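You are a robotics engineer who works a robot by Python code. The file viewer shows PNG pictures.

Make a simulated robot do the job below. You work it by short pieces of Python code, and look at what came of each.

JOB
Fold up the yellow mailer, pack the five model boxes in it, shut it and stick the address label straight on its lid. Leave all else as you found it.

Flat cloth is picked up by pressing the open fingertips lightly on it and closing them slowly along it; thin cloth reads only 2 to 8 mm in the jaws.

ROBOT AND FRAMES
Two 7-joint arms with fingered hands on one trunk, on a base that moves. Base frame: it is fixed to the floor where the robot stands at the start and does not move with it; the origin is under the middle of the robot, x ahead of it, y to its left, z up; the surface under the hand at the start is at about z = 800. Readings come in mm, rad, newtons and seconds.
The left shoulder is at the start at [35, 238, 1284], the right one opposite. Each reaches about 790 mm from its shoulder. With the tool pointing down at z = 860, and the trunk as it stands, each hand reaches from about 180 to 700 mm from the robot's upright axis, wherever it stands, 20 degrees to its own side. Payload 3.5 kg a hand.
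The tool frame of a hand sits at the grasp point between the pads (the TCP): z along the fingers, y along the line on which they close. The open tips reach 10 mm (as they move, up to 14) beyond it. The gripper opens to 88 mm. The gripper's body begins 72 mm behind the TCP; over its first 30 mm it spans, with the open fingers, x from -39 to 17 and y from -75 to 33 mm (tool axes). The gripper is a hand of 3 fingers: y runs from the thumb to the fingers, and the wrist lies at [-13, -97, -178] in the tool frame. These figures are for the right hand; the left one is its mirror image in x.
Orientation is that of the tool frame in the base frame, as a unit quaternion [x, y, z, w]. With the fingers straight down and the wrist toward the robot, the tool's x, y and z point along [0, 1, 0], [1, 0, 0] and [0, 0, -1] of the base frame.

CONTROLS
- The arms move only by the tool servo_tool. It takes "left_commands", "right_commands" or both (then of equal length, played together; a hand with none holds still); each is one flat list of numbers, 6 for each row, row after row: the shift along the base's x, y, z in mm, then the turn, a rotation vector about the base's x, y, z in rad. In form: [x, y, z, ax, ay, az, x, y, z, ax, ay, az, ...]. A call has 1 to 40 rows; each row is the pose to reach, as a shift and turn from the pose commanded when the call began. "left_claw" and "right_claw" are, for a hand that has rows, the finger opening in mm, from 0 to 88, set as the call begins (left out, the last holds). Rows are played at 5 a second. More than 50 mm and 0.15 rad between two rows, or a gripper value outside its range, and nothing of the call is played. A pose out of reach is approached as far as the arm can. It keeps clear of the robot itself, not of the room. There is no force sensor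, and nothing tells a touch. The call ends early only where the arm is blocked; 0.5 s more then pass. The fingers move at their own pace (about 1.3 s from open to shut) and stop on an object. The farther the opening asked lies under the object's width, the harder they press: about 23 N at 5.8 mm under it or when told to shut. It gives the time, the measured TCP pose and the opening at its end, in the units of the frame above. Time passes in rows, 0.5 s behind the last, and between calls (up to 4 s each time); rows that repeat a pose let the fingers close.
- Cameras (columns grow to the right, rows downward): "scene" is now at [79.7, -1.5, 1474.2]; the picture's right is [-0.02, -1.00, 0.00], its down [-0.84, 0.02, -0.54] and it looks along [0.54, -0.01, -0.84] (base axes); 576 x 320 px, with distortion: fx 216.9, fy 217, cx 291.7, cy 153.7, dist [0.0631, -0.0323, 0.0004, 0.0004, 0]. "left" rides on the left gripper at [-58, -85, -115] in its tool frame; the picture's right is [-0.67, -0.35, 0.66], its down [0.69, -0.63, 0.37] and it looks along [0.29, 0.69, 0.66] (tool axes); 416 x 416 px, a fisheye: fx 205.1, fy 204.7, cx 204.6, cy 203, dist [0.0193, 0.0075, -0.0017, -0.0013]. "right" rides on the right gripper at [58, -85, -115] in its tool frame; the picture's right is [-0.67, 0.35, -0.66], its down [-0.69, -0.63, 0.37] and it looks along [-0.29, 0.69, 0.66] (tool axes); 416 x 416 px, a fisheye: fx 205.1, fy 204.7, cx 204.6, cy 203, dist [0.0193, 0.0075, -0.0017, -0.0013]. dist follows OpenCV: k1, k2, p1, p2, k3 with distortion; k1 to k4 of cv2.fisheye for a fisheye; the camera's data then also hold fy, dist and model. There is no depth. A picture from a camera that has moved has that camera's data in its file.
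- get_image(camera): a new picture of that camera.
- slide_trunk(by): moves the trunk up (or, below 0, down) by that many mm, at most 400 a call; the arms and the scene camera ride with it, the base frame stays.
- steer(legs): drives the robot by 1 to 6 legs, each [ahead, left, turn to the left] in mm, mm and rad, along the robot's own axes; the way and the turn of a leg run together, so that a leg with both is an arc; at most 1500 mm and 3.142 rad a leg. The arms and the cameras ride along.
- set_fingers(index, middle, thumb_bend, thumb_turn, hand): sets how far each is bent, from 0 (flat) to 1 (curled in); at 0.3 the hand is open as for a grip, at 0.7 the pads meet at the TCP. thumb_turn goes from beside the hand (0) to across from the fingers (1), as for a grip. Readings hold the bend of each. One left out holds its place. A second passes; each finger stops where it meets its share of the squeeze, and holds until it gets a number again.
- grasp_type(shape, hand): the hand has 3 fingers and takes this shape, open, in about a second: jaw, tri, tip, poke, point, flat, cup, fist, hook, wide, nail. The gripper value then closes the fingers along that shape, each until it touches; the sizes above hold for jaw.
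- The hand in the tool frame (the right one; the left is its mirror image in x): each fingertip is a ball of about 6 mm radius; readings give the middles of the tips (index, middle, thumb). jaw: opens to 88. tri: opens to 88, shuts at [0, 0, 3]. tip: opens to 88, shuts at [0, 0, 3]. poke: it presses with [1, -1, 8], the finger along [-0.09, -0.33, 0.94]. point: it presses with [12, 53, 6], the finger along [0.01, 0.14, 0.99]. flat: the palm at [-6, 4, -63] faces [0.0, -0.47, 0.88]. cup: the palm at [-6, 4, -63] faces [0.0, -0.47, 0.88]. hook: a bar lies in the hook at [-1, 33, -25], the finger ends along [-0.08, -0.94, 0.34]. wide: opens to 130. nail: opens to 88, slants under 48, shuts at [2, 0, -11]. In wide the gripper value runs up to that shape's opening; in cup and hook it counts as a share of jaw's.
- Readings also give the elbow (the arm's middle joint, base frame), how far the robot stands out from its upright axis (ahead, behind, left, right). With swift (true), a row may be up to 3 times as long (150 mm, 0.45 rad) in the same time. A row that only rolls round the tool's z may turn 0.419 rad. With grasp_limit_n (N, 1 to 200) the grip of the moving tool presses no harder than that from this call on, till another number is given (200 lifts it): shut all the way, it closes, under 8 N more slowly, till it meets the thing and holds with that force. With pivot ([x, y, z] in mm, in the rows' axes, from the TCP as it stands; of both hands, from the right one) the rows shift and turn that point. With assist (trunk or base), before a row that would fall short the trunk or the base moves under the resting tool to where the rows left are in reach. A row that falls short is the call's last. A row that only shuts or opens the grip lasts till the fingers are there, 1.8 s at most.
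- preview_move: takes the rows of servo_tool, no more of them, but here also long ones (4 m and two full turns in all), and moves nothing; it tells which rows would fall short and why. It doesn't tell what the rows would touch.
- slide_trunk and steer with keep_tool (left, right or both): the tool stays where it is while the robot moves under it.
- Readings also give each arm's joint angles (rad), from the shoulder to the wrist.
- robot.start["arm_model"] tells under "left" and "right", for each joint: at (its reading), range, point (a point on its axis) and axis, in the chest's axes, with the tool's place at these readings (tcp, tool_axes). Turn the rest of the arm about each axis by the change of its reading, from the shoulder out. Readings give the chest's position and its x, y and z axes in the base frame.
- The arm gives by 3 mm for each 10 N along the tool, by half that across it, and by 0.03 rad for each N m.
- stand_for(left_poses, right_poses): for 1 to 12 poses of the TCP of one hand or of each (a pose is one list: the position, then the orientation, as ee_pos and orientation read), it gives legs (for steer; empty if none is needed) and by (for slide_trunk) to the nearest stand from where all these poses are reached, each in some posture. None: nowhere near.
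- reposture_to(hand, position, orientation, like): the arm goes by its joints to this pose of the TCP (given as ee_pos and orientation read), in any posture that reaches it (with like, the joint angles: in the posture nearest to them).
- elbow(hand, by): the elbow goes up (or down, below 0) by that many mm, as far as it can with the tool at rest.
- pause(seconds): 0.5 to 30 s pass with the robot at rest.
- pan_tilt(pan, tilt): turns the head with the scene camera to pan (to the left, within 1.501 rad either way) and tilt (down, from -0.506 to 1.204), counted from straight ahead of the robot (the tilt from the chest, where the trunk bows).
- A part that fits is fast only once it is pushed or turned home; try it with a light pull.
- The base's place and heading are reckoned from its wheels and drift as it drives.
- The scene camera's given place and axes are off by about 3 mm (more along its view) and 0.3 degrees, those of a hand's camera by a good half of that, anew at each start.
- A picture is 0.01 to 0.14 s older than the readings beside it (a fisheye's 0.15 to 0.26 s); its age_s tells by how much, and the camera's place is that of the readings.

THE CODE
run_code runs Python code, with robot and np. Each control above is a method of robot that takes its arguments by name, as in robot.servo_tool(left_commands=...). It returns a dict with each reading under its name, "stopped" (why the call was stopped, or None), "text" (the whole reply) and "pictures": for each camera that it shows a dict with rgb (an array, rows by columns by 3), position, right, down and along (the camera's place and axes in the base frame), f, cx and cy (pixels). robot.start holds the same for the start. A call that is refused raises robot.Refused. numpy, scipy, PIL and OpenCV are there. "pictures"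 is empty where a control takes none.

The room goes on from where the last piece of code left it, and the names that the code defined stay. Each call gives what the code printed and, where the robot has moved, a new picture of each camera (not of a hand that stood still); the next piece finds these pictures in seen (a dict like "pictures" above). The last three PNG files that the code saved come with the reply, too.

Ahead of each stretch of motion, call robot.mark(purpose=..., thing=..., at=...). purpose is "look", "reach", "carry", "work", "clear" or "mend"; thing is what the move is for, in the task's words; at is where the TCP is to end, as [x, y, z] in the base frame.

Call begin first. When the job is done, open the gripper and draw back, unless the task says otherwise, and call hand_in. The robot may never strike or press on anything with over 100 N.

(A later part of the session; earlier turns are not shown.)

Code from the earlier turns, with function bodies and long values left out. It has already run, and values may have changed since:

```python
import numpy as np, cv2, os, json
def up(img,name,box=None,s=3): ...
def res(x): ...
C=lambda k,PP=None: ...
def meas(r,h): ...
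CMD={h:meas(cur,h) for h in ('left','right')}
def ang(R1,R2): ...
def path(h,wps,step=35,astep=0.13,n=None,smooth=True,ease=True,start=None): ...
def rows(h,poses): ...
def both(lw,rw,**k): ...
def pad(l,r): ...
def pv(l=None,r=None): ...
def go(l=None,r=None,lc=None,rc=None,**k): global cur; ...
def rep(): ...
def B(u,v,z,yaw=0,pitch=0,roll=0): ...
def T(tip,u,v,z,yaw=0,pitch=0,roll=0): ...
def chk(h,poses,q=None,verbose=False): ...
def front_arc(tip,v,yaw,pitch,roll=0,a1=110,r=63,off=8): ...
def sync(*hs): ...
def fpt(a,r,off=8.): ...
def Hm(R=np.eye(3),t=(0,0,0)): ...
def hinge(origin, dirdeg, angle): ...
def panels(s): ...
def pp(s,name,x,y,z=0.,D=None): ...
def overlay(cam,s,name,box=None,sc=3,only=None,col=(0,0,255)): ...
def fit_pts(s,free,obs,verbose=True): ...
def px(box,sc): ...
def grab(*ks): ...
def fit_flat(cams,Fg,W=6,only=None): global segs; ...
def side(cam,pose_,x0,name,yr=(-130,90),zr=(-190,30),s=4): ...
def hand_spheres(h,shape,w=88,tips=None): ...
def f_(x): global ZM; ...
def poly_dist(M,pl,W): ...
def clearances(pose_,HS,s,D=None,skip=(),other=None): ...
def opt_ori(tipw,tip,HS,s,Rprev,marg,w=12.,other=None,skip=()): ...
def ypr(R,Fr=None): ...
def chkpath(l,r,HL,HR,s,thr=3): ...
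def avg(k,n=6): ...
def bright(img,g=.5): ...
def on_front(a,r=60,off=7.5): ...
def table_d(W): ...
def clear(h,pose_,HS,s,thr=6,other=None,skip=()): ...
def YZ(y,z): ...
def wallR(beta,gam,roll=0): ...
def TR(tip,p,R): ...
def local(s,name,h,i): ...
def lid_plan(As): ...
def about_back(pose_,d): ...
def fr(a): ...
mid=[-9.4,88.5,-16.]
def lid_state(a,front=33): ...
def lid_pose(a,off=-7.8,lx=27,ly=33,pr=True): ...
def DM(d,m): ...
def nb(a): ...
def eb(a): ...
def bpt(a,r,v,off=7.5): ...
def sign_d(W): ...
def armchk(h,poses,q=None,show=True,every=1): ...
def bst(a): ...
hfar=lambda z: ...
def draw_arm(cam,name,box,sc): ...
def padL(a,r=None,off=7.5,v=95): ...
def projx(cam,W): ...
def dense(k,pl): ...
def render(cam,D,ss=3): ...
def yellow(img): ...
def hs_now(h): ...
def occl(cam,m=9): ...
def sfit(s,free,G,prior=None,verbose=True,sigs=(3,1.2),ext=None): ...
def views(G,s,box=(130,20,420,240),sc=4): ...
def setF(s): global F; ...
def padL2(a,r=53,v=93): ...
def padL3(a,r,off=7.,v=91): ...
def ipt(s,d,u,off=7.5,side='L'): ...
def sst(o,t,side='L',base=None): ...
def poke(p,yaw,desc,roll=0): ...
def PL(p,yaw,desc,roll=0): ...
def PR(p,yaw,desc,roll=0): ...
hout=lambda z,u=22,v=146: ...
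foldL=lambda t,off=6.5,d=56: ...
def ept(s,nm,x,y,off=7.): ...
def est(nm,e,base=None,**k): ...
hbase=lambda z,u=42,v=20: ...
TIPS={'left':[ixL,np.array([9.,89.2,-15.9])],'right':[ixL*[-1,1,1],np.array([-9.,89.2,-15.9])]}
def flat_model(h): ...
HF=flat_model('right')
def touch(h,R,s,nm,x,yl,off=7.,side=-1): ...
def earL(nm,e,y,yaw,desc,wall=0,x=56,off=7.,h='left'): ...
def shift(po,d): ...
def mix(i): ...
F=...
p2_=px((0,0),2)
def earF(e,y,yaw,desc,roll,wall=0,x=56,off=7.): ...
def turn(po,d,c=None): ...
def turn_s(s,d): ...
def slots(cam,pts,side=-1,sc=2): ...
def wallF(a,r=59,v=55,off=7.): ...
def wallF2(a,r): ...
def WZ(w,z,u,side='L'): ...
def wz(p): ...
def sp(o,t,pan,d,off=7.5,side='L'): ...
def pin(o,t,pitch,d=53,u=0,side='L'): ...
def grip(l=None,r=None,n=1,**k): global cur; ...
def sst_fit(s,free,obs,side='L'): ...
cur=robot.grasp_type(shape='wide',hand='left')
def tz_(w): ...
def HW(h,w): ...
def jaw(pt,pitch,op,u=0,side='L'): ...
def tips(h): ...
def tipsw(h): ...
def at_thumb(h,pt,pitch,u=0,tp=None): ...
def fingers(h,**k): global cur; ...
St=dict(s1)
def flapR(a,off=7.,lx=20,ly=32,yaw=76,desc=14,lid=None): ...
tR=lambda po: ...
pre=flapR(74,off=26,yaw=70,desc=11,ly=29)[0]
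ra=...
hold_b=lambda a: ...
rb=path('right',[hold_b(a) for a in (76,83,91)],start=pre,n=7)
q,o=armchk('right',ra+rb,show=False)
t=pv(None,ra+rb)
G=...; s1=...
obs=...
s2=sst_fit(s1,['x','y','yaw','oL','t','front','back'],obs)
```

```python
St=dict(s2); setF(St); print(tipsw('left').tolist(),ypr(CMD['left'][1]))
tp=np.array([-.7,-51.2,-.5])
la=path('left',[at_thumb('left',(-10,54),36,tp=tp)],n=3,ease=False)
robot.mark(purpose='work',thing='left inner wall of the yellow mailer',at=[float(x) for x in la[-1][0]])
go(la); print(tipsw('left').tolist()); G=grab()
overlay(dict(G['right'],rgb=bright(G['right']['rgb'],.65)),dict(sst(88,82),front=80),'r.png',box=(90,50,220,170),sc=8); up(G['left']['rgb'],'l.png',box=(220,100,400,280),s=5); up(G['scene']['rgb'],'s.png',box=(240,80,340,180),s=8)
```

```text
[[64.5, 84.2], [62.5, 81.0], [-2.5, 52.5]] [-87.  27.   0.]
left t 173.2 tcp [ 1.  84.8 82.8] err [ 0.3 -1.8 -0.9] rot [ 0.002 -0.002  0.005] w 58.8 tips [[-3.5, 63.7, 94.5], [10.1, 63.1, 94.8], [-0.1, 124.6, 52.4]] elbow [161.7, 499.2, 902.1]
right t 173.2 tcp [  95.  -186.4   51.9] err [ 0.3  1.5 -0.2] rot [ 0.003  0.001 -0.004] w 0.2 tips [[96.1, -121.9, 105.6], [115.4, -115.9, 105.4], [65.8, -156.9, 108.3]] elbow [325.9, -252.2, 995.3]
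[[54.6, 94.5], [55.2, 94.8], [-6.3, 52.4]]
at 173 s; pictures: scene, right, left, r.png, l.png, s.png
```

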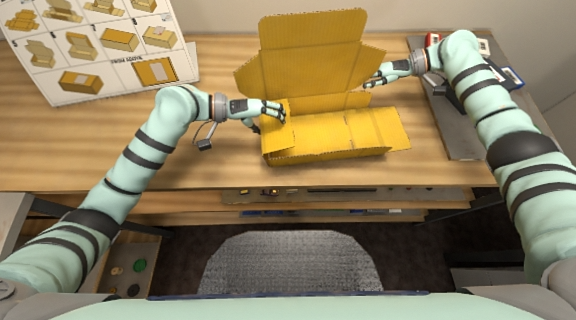

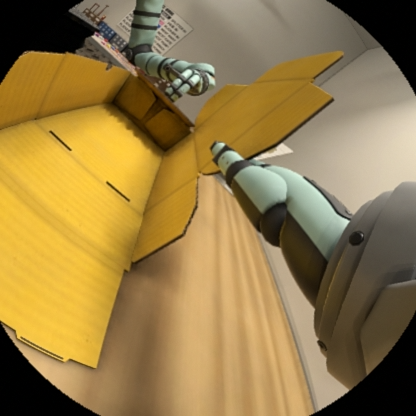

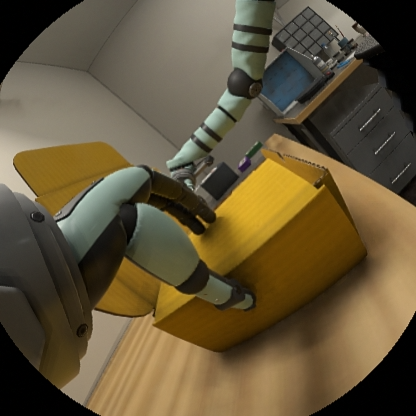

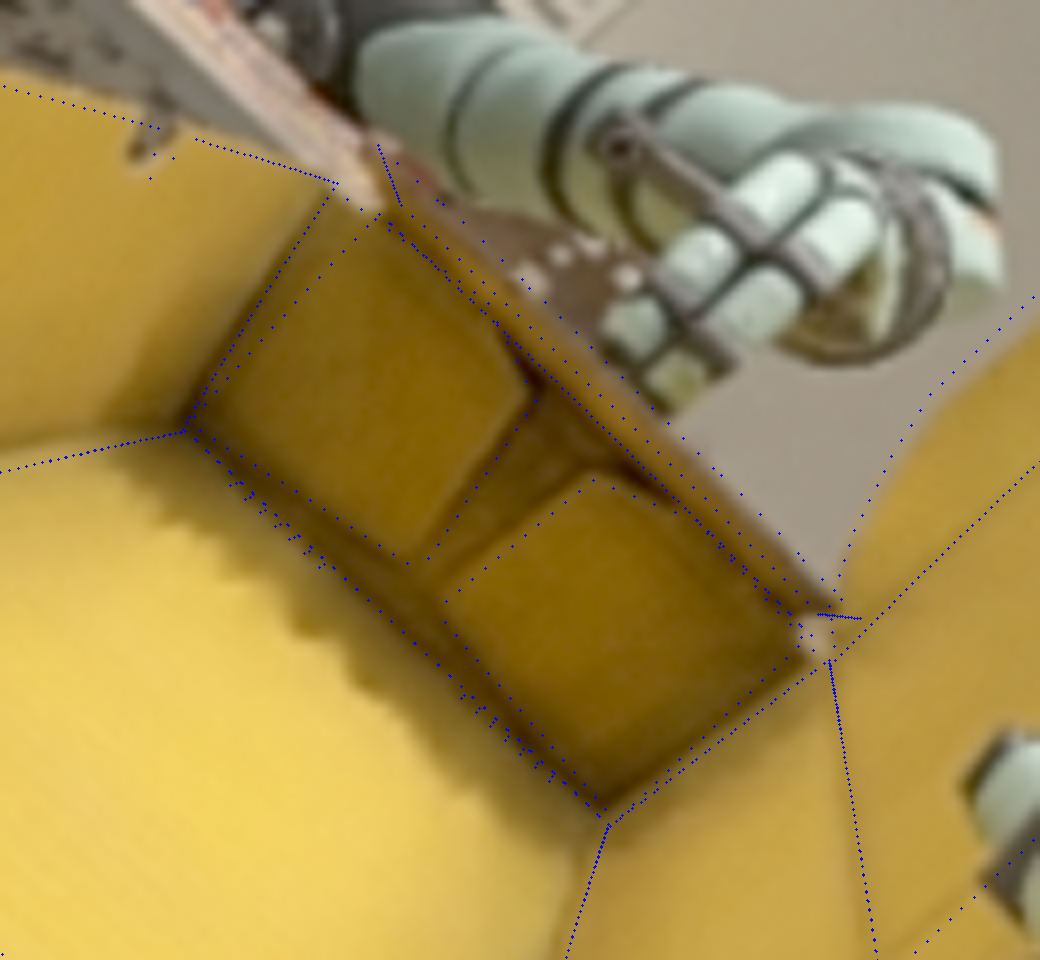

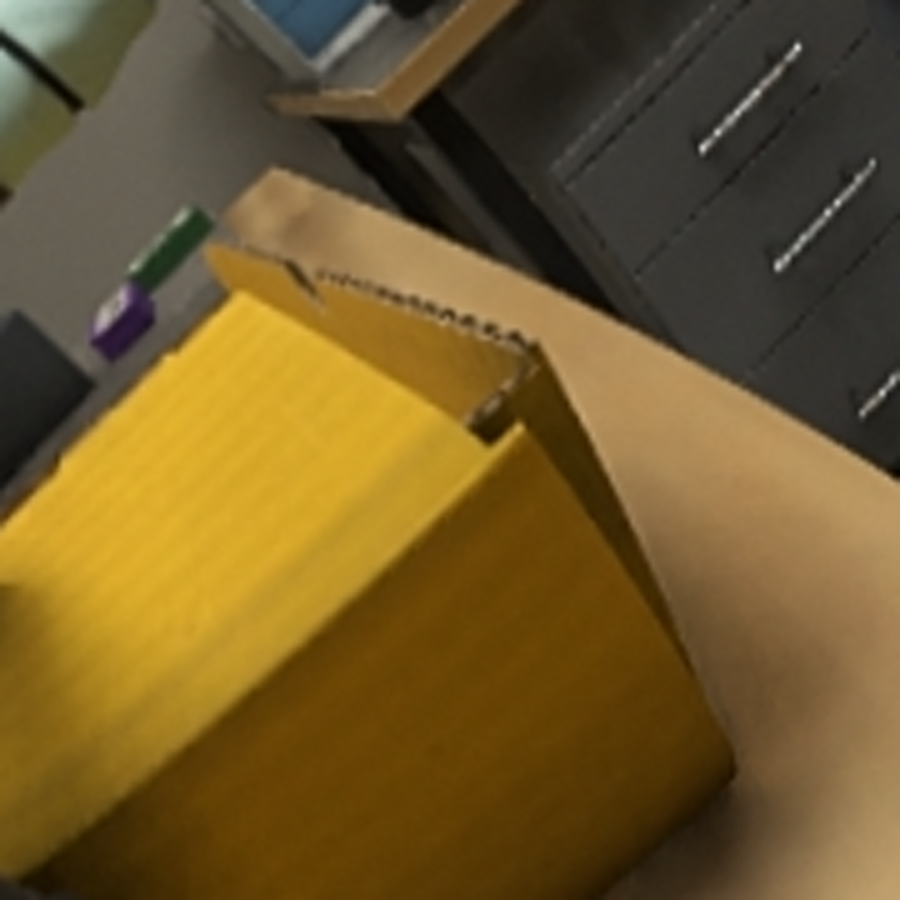

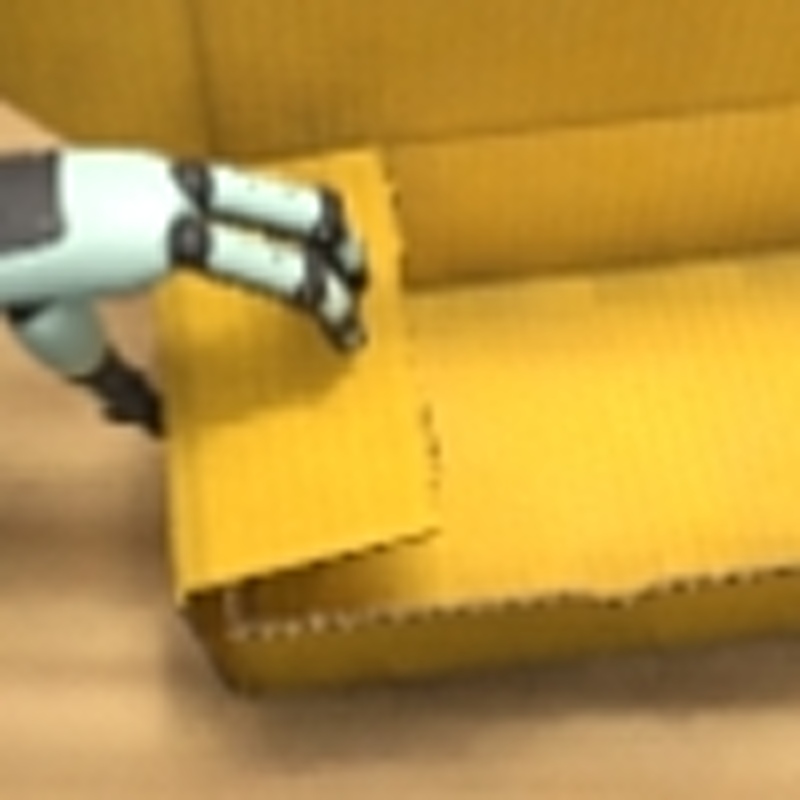

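```python
obs=slots(G['right'],[(101,262),(142,299),(214,362),(258,398)])+[(G['left'],p2_(438,704),'base',76.7,119.8,0),(G['left'],p2_(733,510),'base',-76.7,119.8,0),(G['right'],p2_(191,735),'iR',70.5,71.5,0),(G['right'],p2_(404,347),'back',73,-112,0),(G['left'],p2_(654,338),'front',73.3,-114.7,0),(G['left'],p2_(305,648),'oL',73,-77.5,0),(G['left'],p2_(648,371),'oL',73,77.5,0),(G['left'],p2_(536,316),'iL',70.5,71.5,0)]
s2=sst_fit(St,['x','y','yaw','oL','t','front','back'],obs); St=dict(s2); setF(St); print(tipsw('left').tolist(),ypr(CMD['left'][1]))
robot.mark(purpose='work',thing='left inner wall of the yellow mailer',at=[float(x) for x in CMD['left'][0]])
fingers('left',index=.69,middle=.69)
w0=tipsw('left')[2]; tp=tips('left')[2]
la=path('left',[at_thumb('left',(w0[0]+2,52),18,tp=tp),at_thumb('left',(w0[0]+4,50),-2,tp=tp)],n=9)
t=pv(la)
if 'short' not in t:
    robot.mark(purpose='work',thing='left inner wall of the yellow mailer',at=[float(x) for x in la[-1][0]])
    go(la); print(tipsw('left').tolist()); G=grab(); s1=sst(88,130)
    overlay(dict(G['right'],rgb=bright(G['right']['rgb'],.65)),s1,'r.png',box=(90,50,220,170),sc=8); overlay(G['left'],s1,'l.png',sc=2); overlay(G['scene'],s1,'s.png',box=(200,20,420,190),sc=5)
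```

```text
{'x': 456.5, 'y': 98.0, 'yaw': 11.4, 'oL': 84.3, 't': 86.8, 'front': 81.8, 'back': 84.6} res [2.4 3.  3.1 4.  3.6 4.1 0.3 4.5 1.  1.  0.5 1.3]
[[47.3, 94.5], [47.6, 94.8], [-13.7, 52.4]] [-89.  36.   0.]
bend [0.65, 0.59, 0.38, 0.98] tool [[-5.2, 9.8, 3.5], [10.1, 16.4, 4.9], [-0.4, -50.3, 0.9]] wz [[36.6, 86.1], [42.4, 88.9], [-13.6, 52.8]]
preview: every row is in reach
left fingertips at the last pose, as now bent (base frame): [[439.0, 163.0, 844.0], [455.0, 160.0, 844.0], [432.0, 222.0, 849.0]]
left t 176.5 tcp [ 0.6 75.7 49.6] err [ 0.2 -1.9  0.5] rot [0.003 0.002 0.004] w 39.1 tips [[-3.6, 71.6, 46.8], [9.7, 61.1, 45.2], [-0.1, 125.6, 50.6]] elbow [263.0, 487.9, 968.5]
right t 176.5 tcp [  98.4 -176.6   51.4] err [-1.5  2.1 -0.7] rot [ 0.005  0.    -0.002] w 0.2 tips [[98.2, -112.2, 105.2], [117.4, -105.8, 105.0], [68.6, -147.8, 107.8]] elbow [320.9, -248.5, 992.9]
[[46.7, 46.8], [57.2, 45.2], [-7.3, 50.6]]
at 177 s; pictures: scene, left, r.png, l.png, s.png
```

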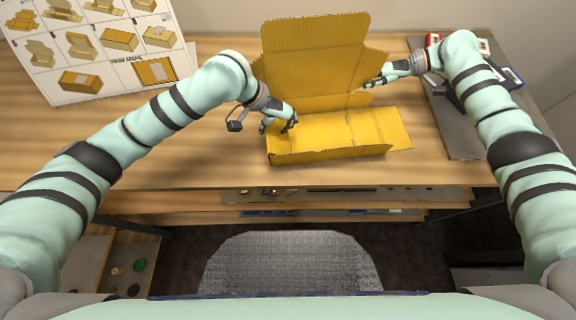

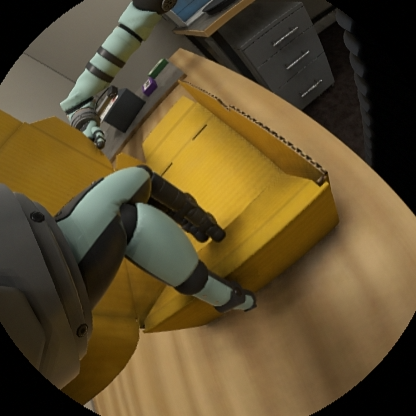

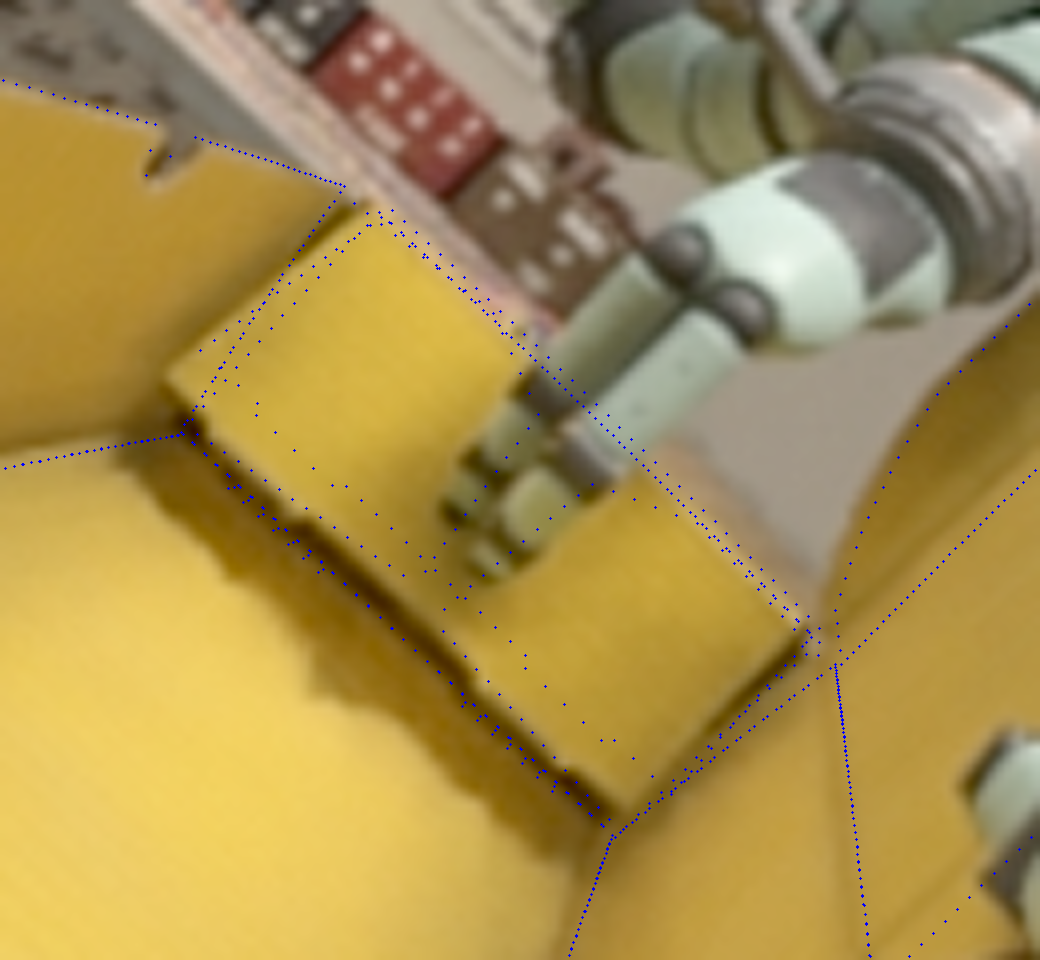

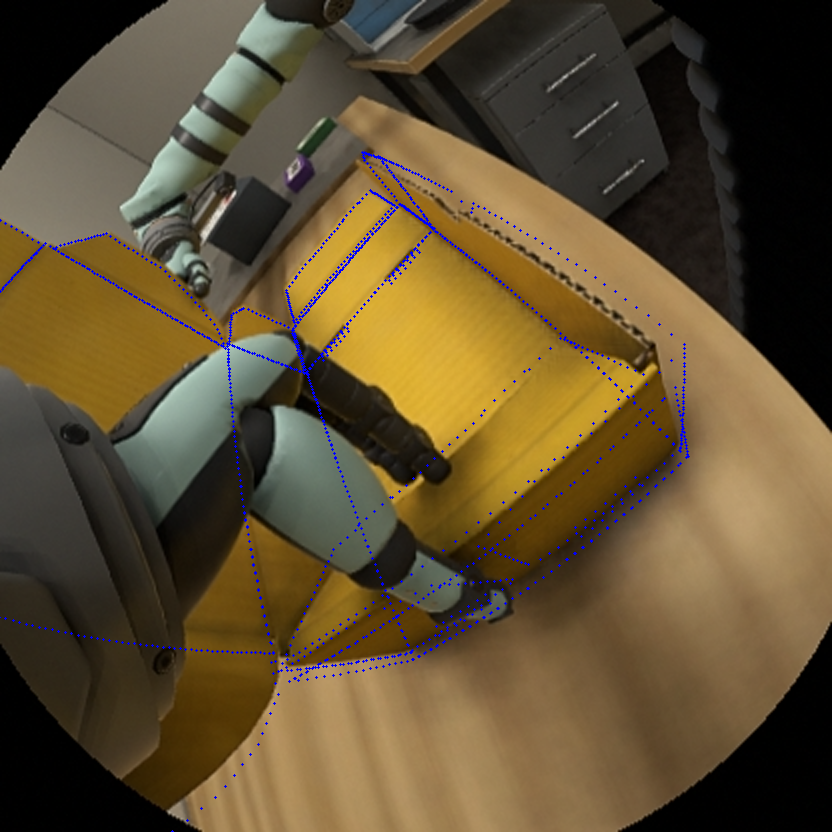

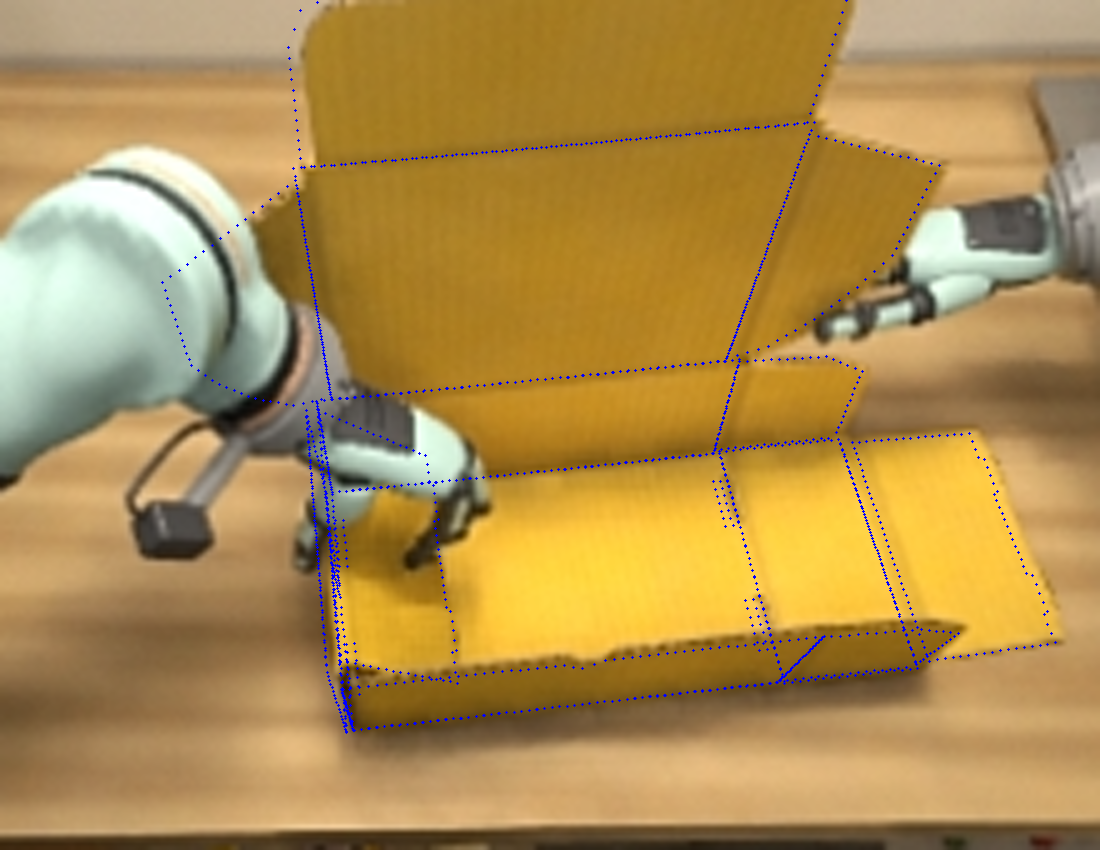

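```python
obs=[(G['left'],p2_(683,450),'base',-76.7,119.8,0),(G['left'],p2_(655,343),'front',73.3,-114.7,0),(G['left'],p2_(288,665),'oL',73,-77.5,-1),(G['left'],p2_(657,366),'oL',73,77.5,-1),(G['left'],p2_(561,338),'iL',70.5,71.5,-1),(G['right'],px((90,50),8)(163,374),'iL',70.5,71.5,-1),(G['right'],px((90,50),8)(618,813),'iL',70.5,-71.5,-1),(G['scene'],px((200,20),5)(1062,642),'iR',70.5,-71.5,0),(G['scene'],px((200,20),5)(978,432),'iR',70.5,71.5,0),(G['scene'],px((200,20),5)(353,730),'base',-76.7,116,0)]
s2=sst_fit(sst(90,138),['x','y','yaw','oL','t','front'],obs); St=dict(s2); setF(St); print(tipsw('left').tolist(),ypr(CMD['left'][1]),wz(F.l(CMD['left'][0])))
def tcp(h,w,z,pitch,u=0):
    side='L' if h=='left' else 'R'; return B(*WZ(w,z,u,side),-90 if side=='L' else 90,pitch,0)
la=path('left',[tcp('left',22,47,-5),tcp('left',4,44,-6)],n=8)
robot.mark(purpose='work',thing='left inner wall of the yellow mailer',at=[float(x) for x in la[-1][0]])
go(la,lc=0); print(tipsw('left').tolist(),cur['left_bend']); G=grab(); s1=sst(90,178)
overlay(dict(G['right'],rgb=bright(G['right']['rgb'],.65)),s1,'r.png',box=(90,50,220,170),sc=8); overlay(G['left'],s1,'l.png',sc=2); overlay(G['scene'],s1,'s.png',box=(200,20,420,190),sc=5)
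```

```text
{'x': 456.8, 'y': 93.2, 'yaw': 11.6, 'oL': 90.3, 't': 134.4, 'front': 86.4} res [0.4 0.4 1.  0.4 0.5 1.4 3.7 0.4 0.5 1.4]
[[42.0, 46.8], [52.5, 45.2], [-12.0, 50.6]] [-90.  -2.   0.] [36.01204832 49.14400706]
left t 178.6 tcp [  0.  110.7  44.6] err [ 0.  -3.6  0.6] rot [0.    0.003 0.007] w 33.8 tips [[-4.1, 112.5, 42.4], [8.8, 112.4, 42.4], [-0.9, 154.0, 46.3]] elbow [256.7, 504.7, 980.1]
right t 178.6 tcp [  98.7 -172.7   51.2] err [-1.1  1.7 -0.9] rot [ 0.005  0.    -0.002] w 0.2 tips [[98.7, -108.3, 105.0], [117.9, -102.0, 104.8], [69.0, -143.7, 107.6]] elbow [320.9, -248.5, 992.9]
[[5.8, 42.4], [5.9, 42.4], [-35.7, 46.3]] [0.72, 0.72, 0.34, 0.99]
at 179 s; pictures: scene, left, r.png, l.png, s.png
```

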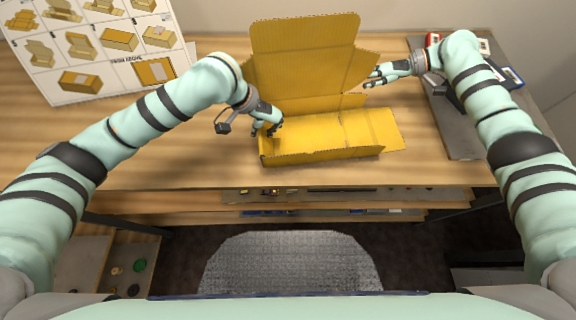

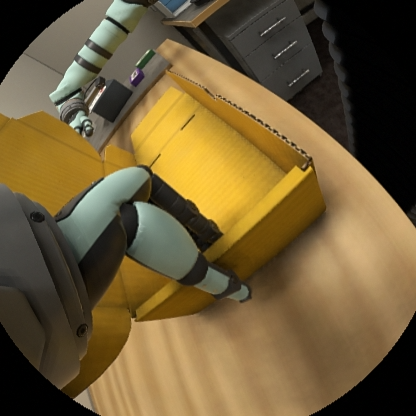

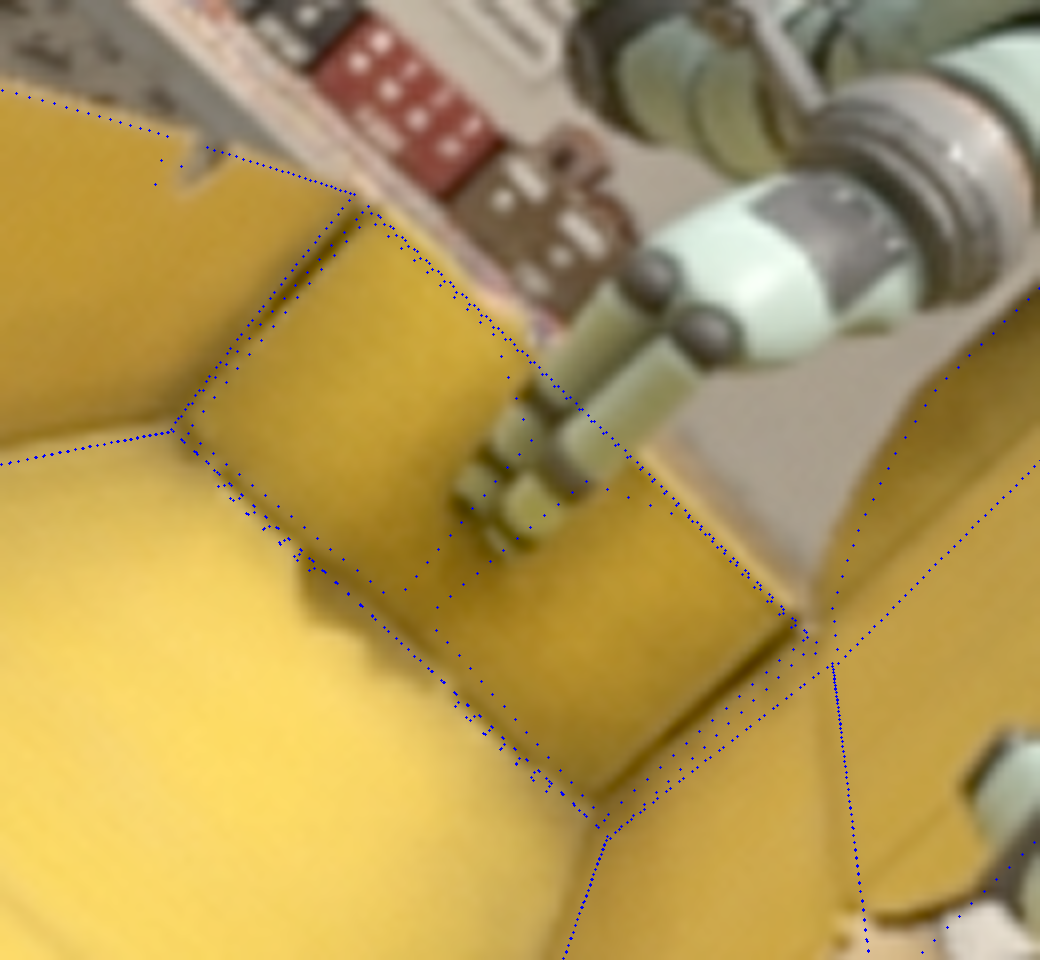

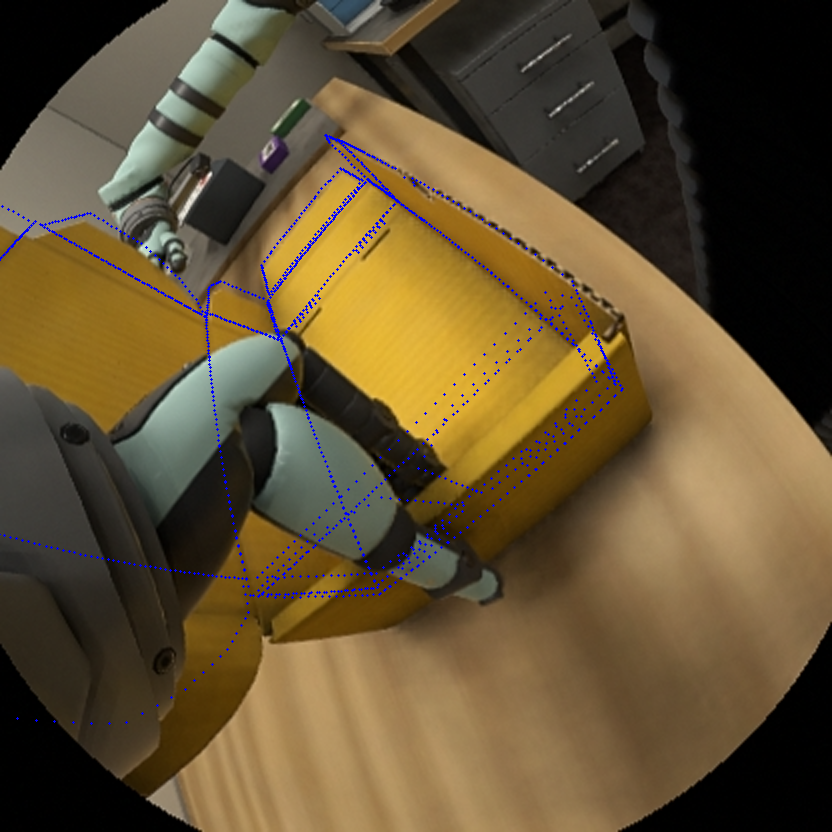

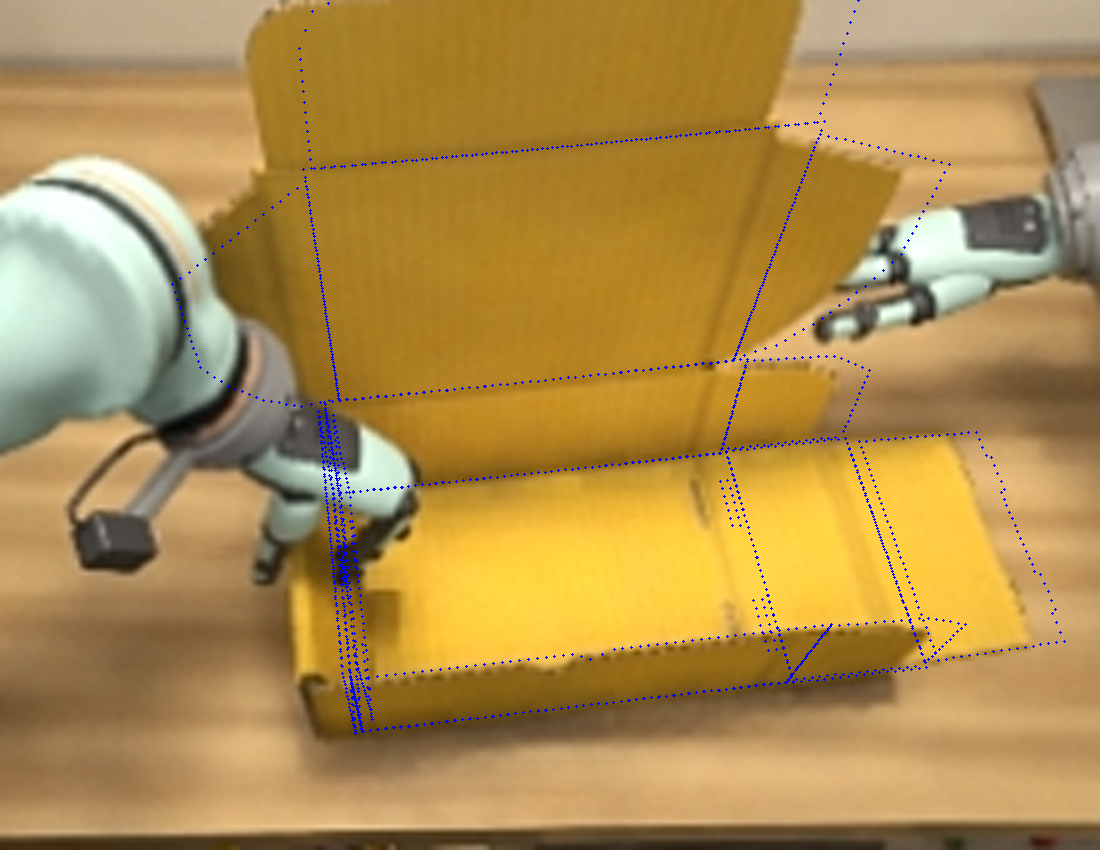

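```python
grip(l=0); print(tipsw('left').tolist(),cur['left_bend'],cur['left_fingertips']); G=grab()
s1=sfit(sst(90,178),['x','y','yaw','oL','back','lid','front'],G,sigs=(5,1.5))
overlay(dict(G['right'],rgb=bright(G['right']['rgb'],.65)),s1,'r.png',box=(90,50,220,170),sc=8); overlay(G['left'],s1,'l.png',sc=2); overlay(G['scene'],s1,'s.png',box=(200,20,420,190),sc=5)
```

```text
left t 179.4 tcp [-1.000e-01  1.125e+02  4.360e+01] err [-0.1 -1.8 -0.4] rot [0.    0.001 0.006] w 31.1 tips [[-6.8, 116.0, 41.9], [8.8, 115.3, 41.4], [-1.2, 151.4, 44.0]] elbow [258.6, 507.4, 979.1]
right t 179.4 tcp [  98.5 -172.6   51.3] err [-1.3  1.8 -0.8] rot [ 0.005  0.001 -0.004] w 0.2 tips [[98.7, -108.2, 105.1], [117.9, -102.0, 104.9], [68.9, -143.7, 107.7]] elbow [320.9, -248.5, 992.9]
[[2.3, 41.9], [3.0, 41.4], [-33.1, 44.0]] [0.72, 0.72, 0.34, 0.99] [[-6.7, -3.4, 2.1], [8.9, -2.5, 2.5], [-0.8, -38.7, 3.7]]
{'x': 451.3, 'y': 112.2, 'yaw': 11.5, 'oL': 90.8, 'back': 87.3, 'lid': 5.9, 'front': 89.7} cost 804.1
at 179 s; pictures: scene, r.png, l.png, s.png
```

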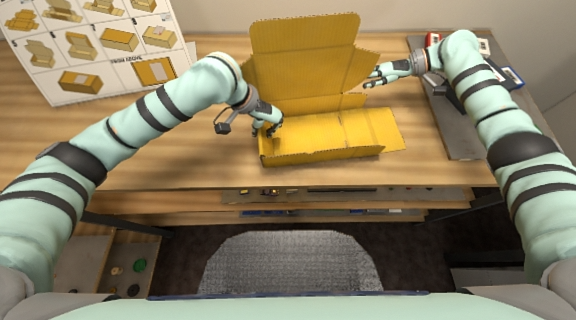

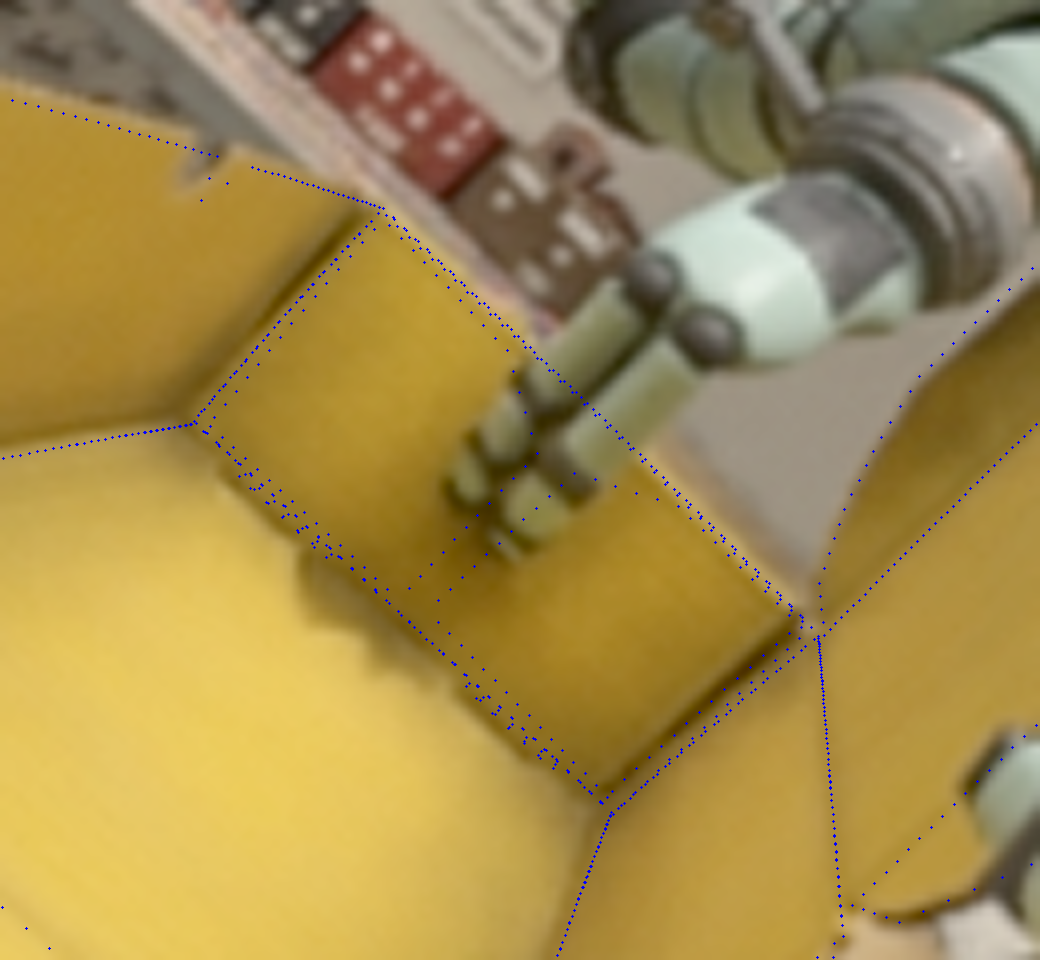

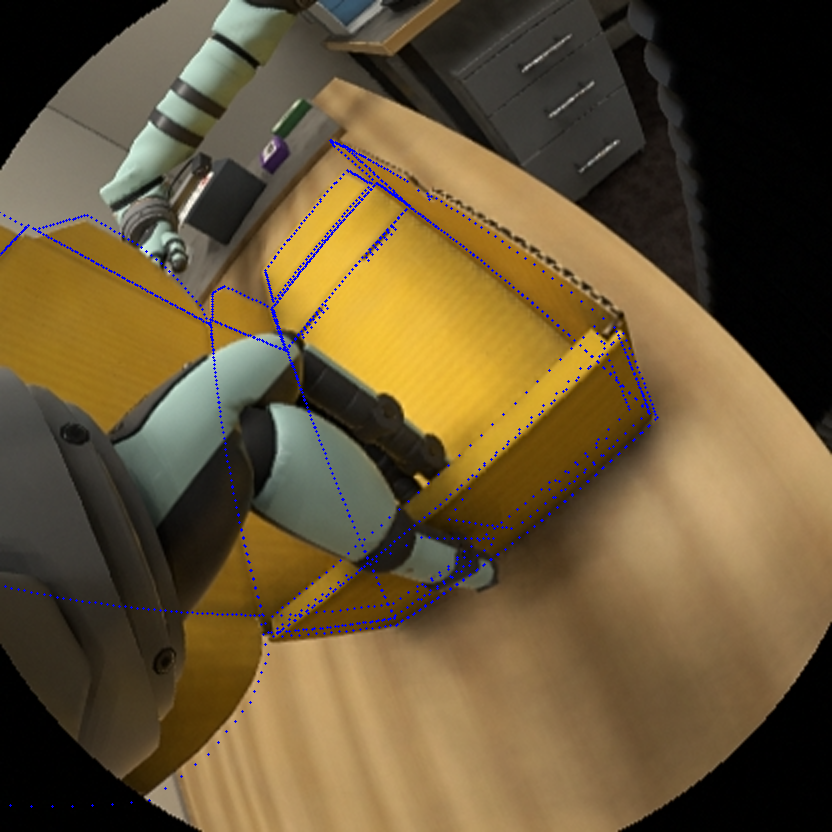

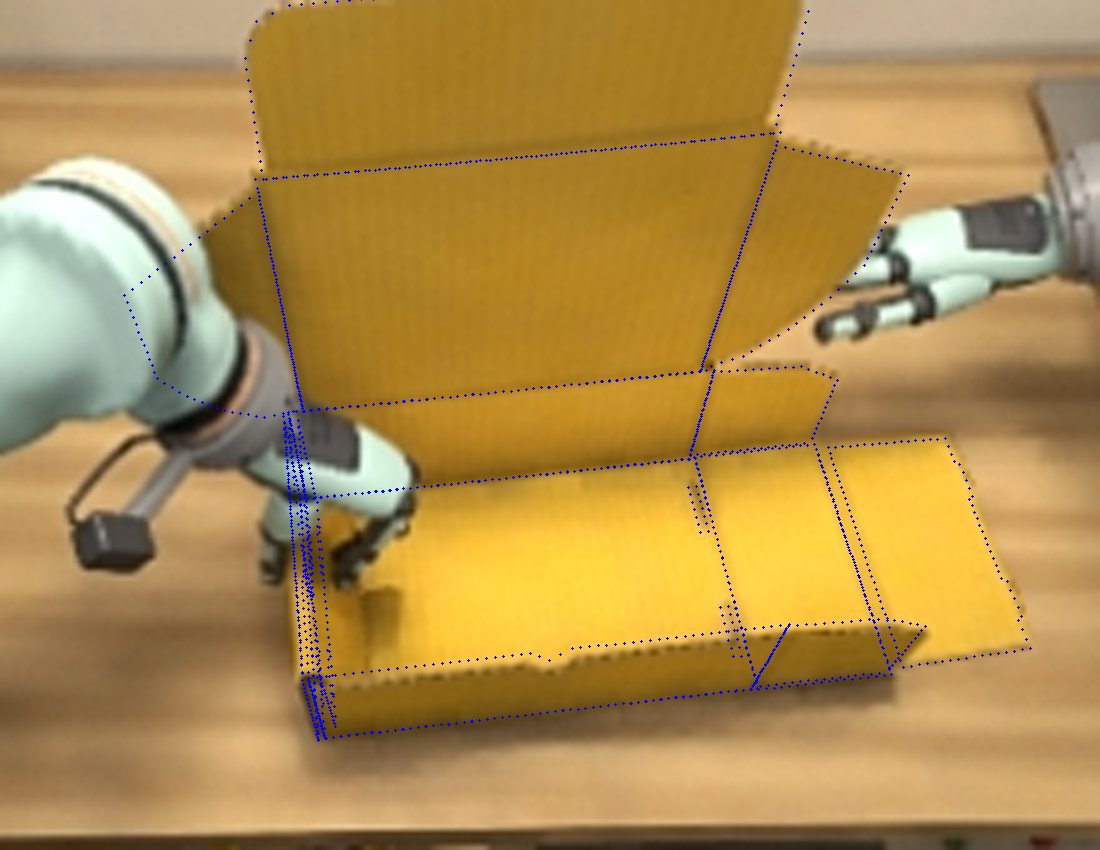

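```python
up(bright(G['left']['rgb'],.7),'l.png',box=(200,130,340,310),s=6); up(bright(G['scene']['rgb'],.9),'s.png',box=(245,110,305,175),s=14); up(bright(G['right']['rgb'],.6),'r.png',box=(100,65,205,160),s=10)
```

```text
at 179 s; pictures: l.png, s.png, r.png
```

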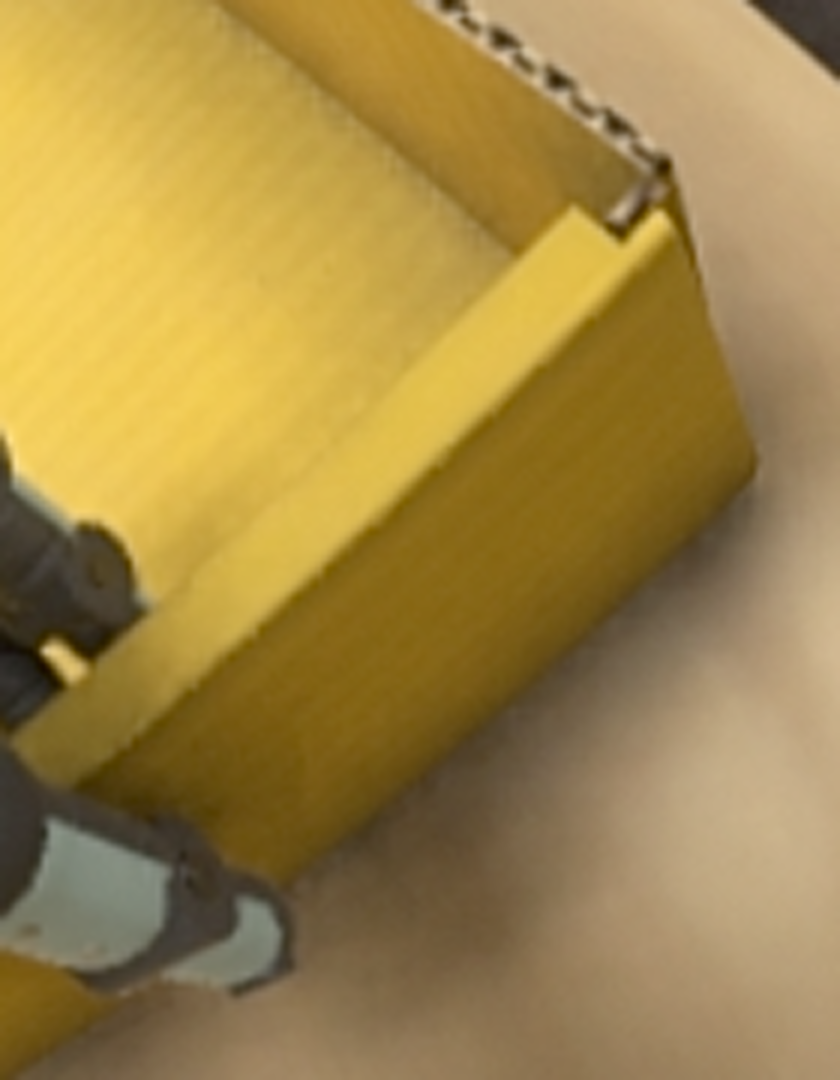

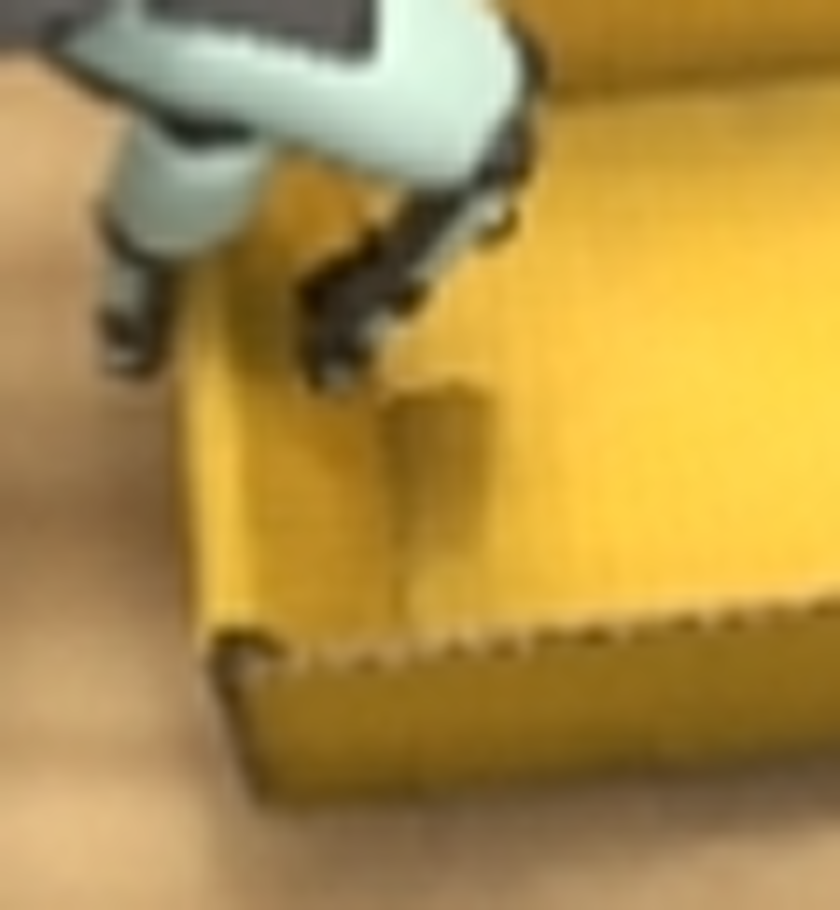

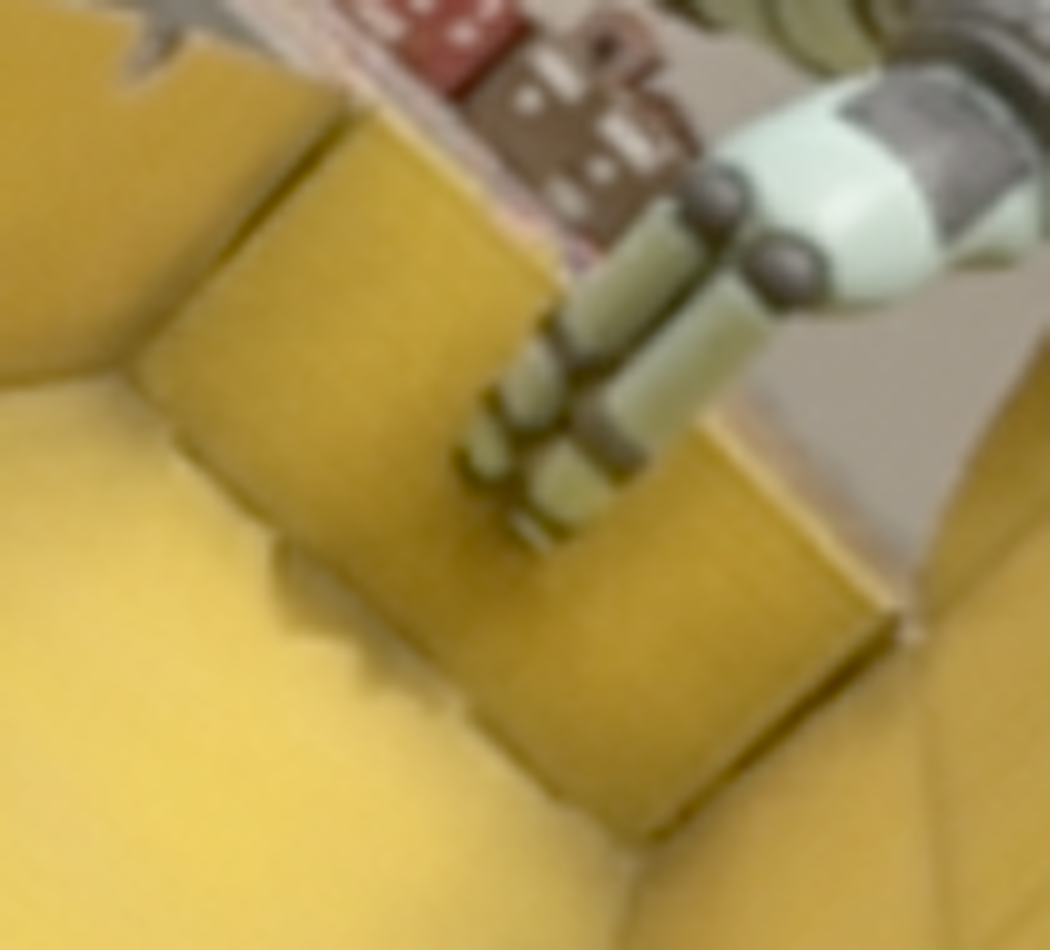

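```python
St=dict(s1,front=87,back=86); setF(St)
robot.mark(purpose='work',thing='left inner wall of the yellow mailer',at=[float(x) for x in CMD['left'][0]])
fingers('left',thumb_bend=.66); rep(); G=grab()
s1=sfit(St,['x','y','yaw','back','lid','front'],G,sigs=(3,1.5))
up(bright(G['left']['rgb'],.7),'l.png',box=(200,130,340,310),s=6); up(bright(G['scene']['rgb'],.9),'s.png',box=(245,110,305,175),s=14); up(bright(G['right']['rgb'],.6),'r.png',box=(100,65,205,160),s=10)
```

```text
bend [0.73, 0.73, 0.52, 1.0] tool [[-2.8, -5.5, 0.2], [8.6, -3.5, 1.5], [-1.1, -33.7, 1.6]] wz [[20.6, 42.6], [22.3, 41.1], [-7.6, 44.1]]
left t 180.4 tcp [ 1.3 92.2 42.2] err [-0.2 -2.4 -1.8] rot [-0.002  0.001  0.006] w 13.6 tips [[-1.6, 97.7, 42.6], [9.8, 96.0, 41.1], [-0.1, 125.9, 44.1]] elbow [257.5, 508.0, 978.5]
right t 180.4 tcp [ 100.6 -191.9   51.3] err [-1.2  2.  -0.8] rot [ 0.005  0.001 -0.004] w 0.2 tips [[100.7, -127.5, 105.1], [119.9, -121.2, 104.9], [70.9, -162.9, 107.7]] elbow [320.9, -248.5, 992.9]
{'x': 451.0, 'y': 115.5, 'yaw': 11.5, 'back': 88.2, 'lid': 4.5, 'front': 89.4} cost 730.7
at 180 s; pictures: scene, left, l.png, s.png, r.png
```

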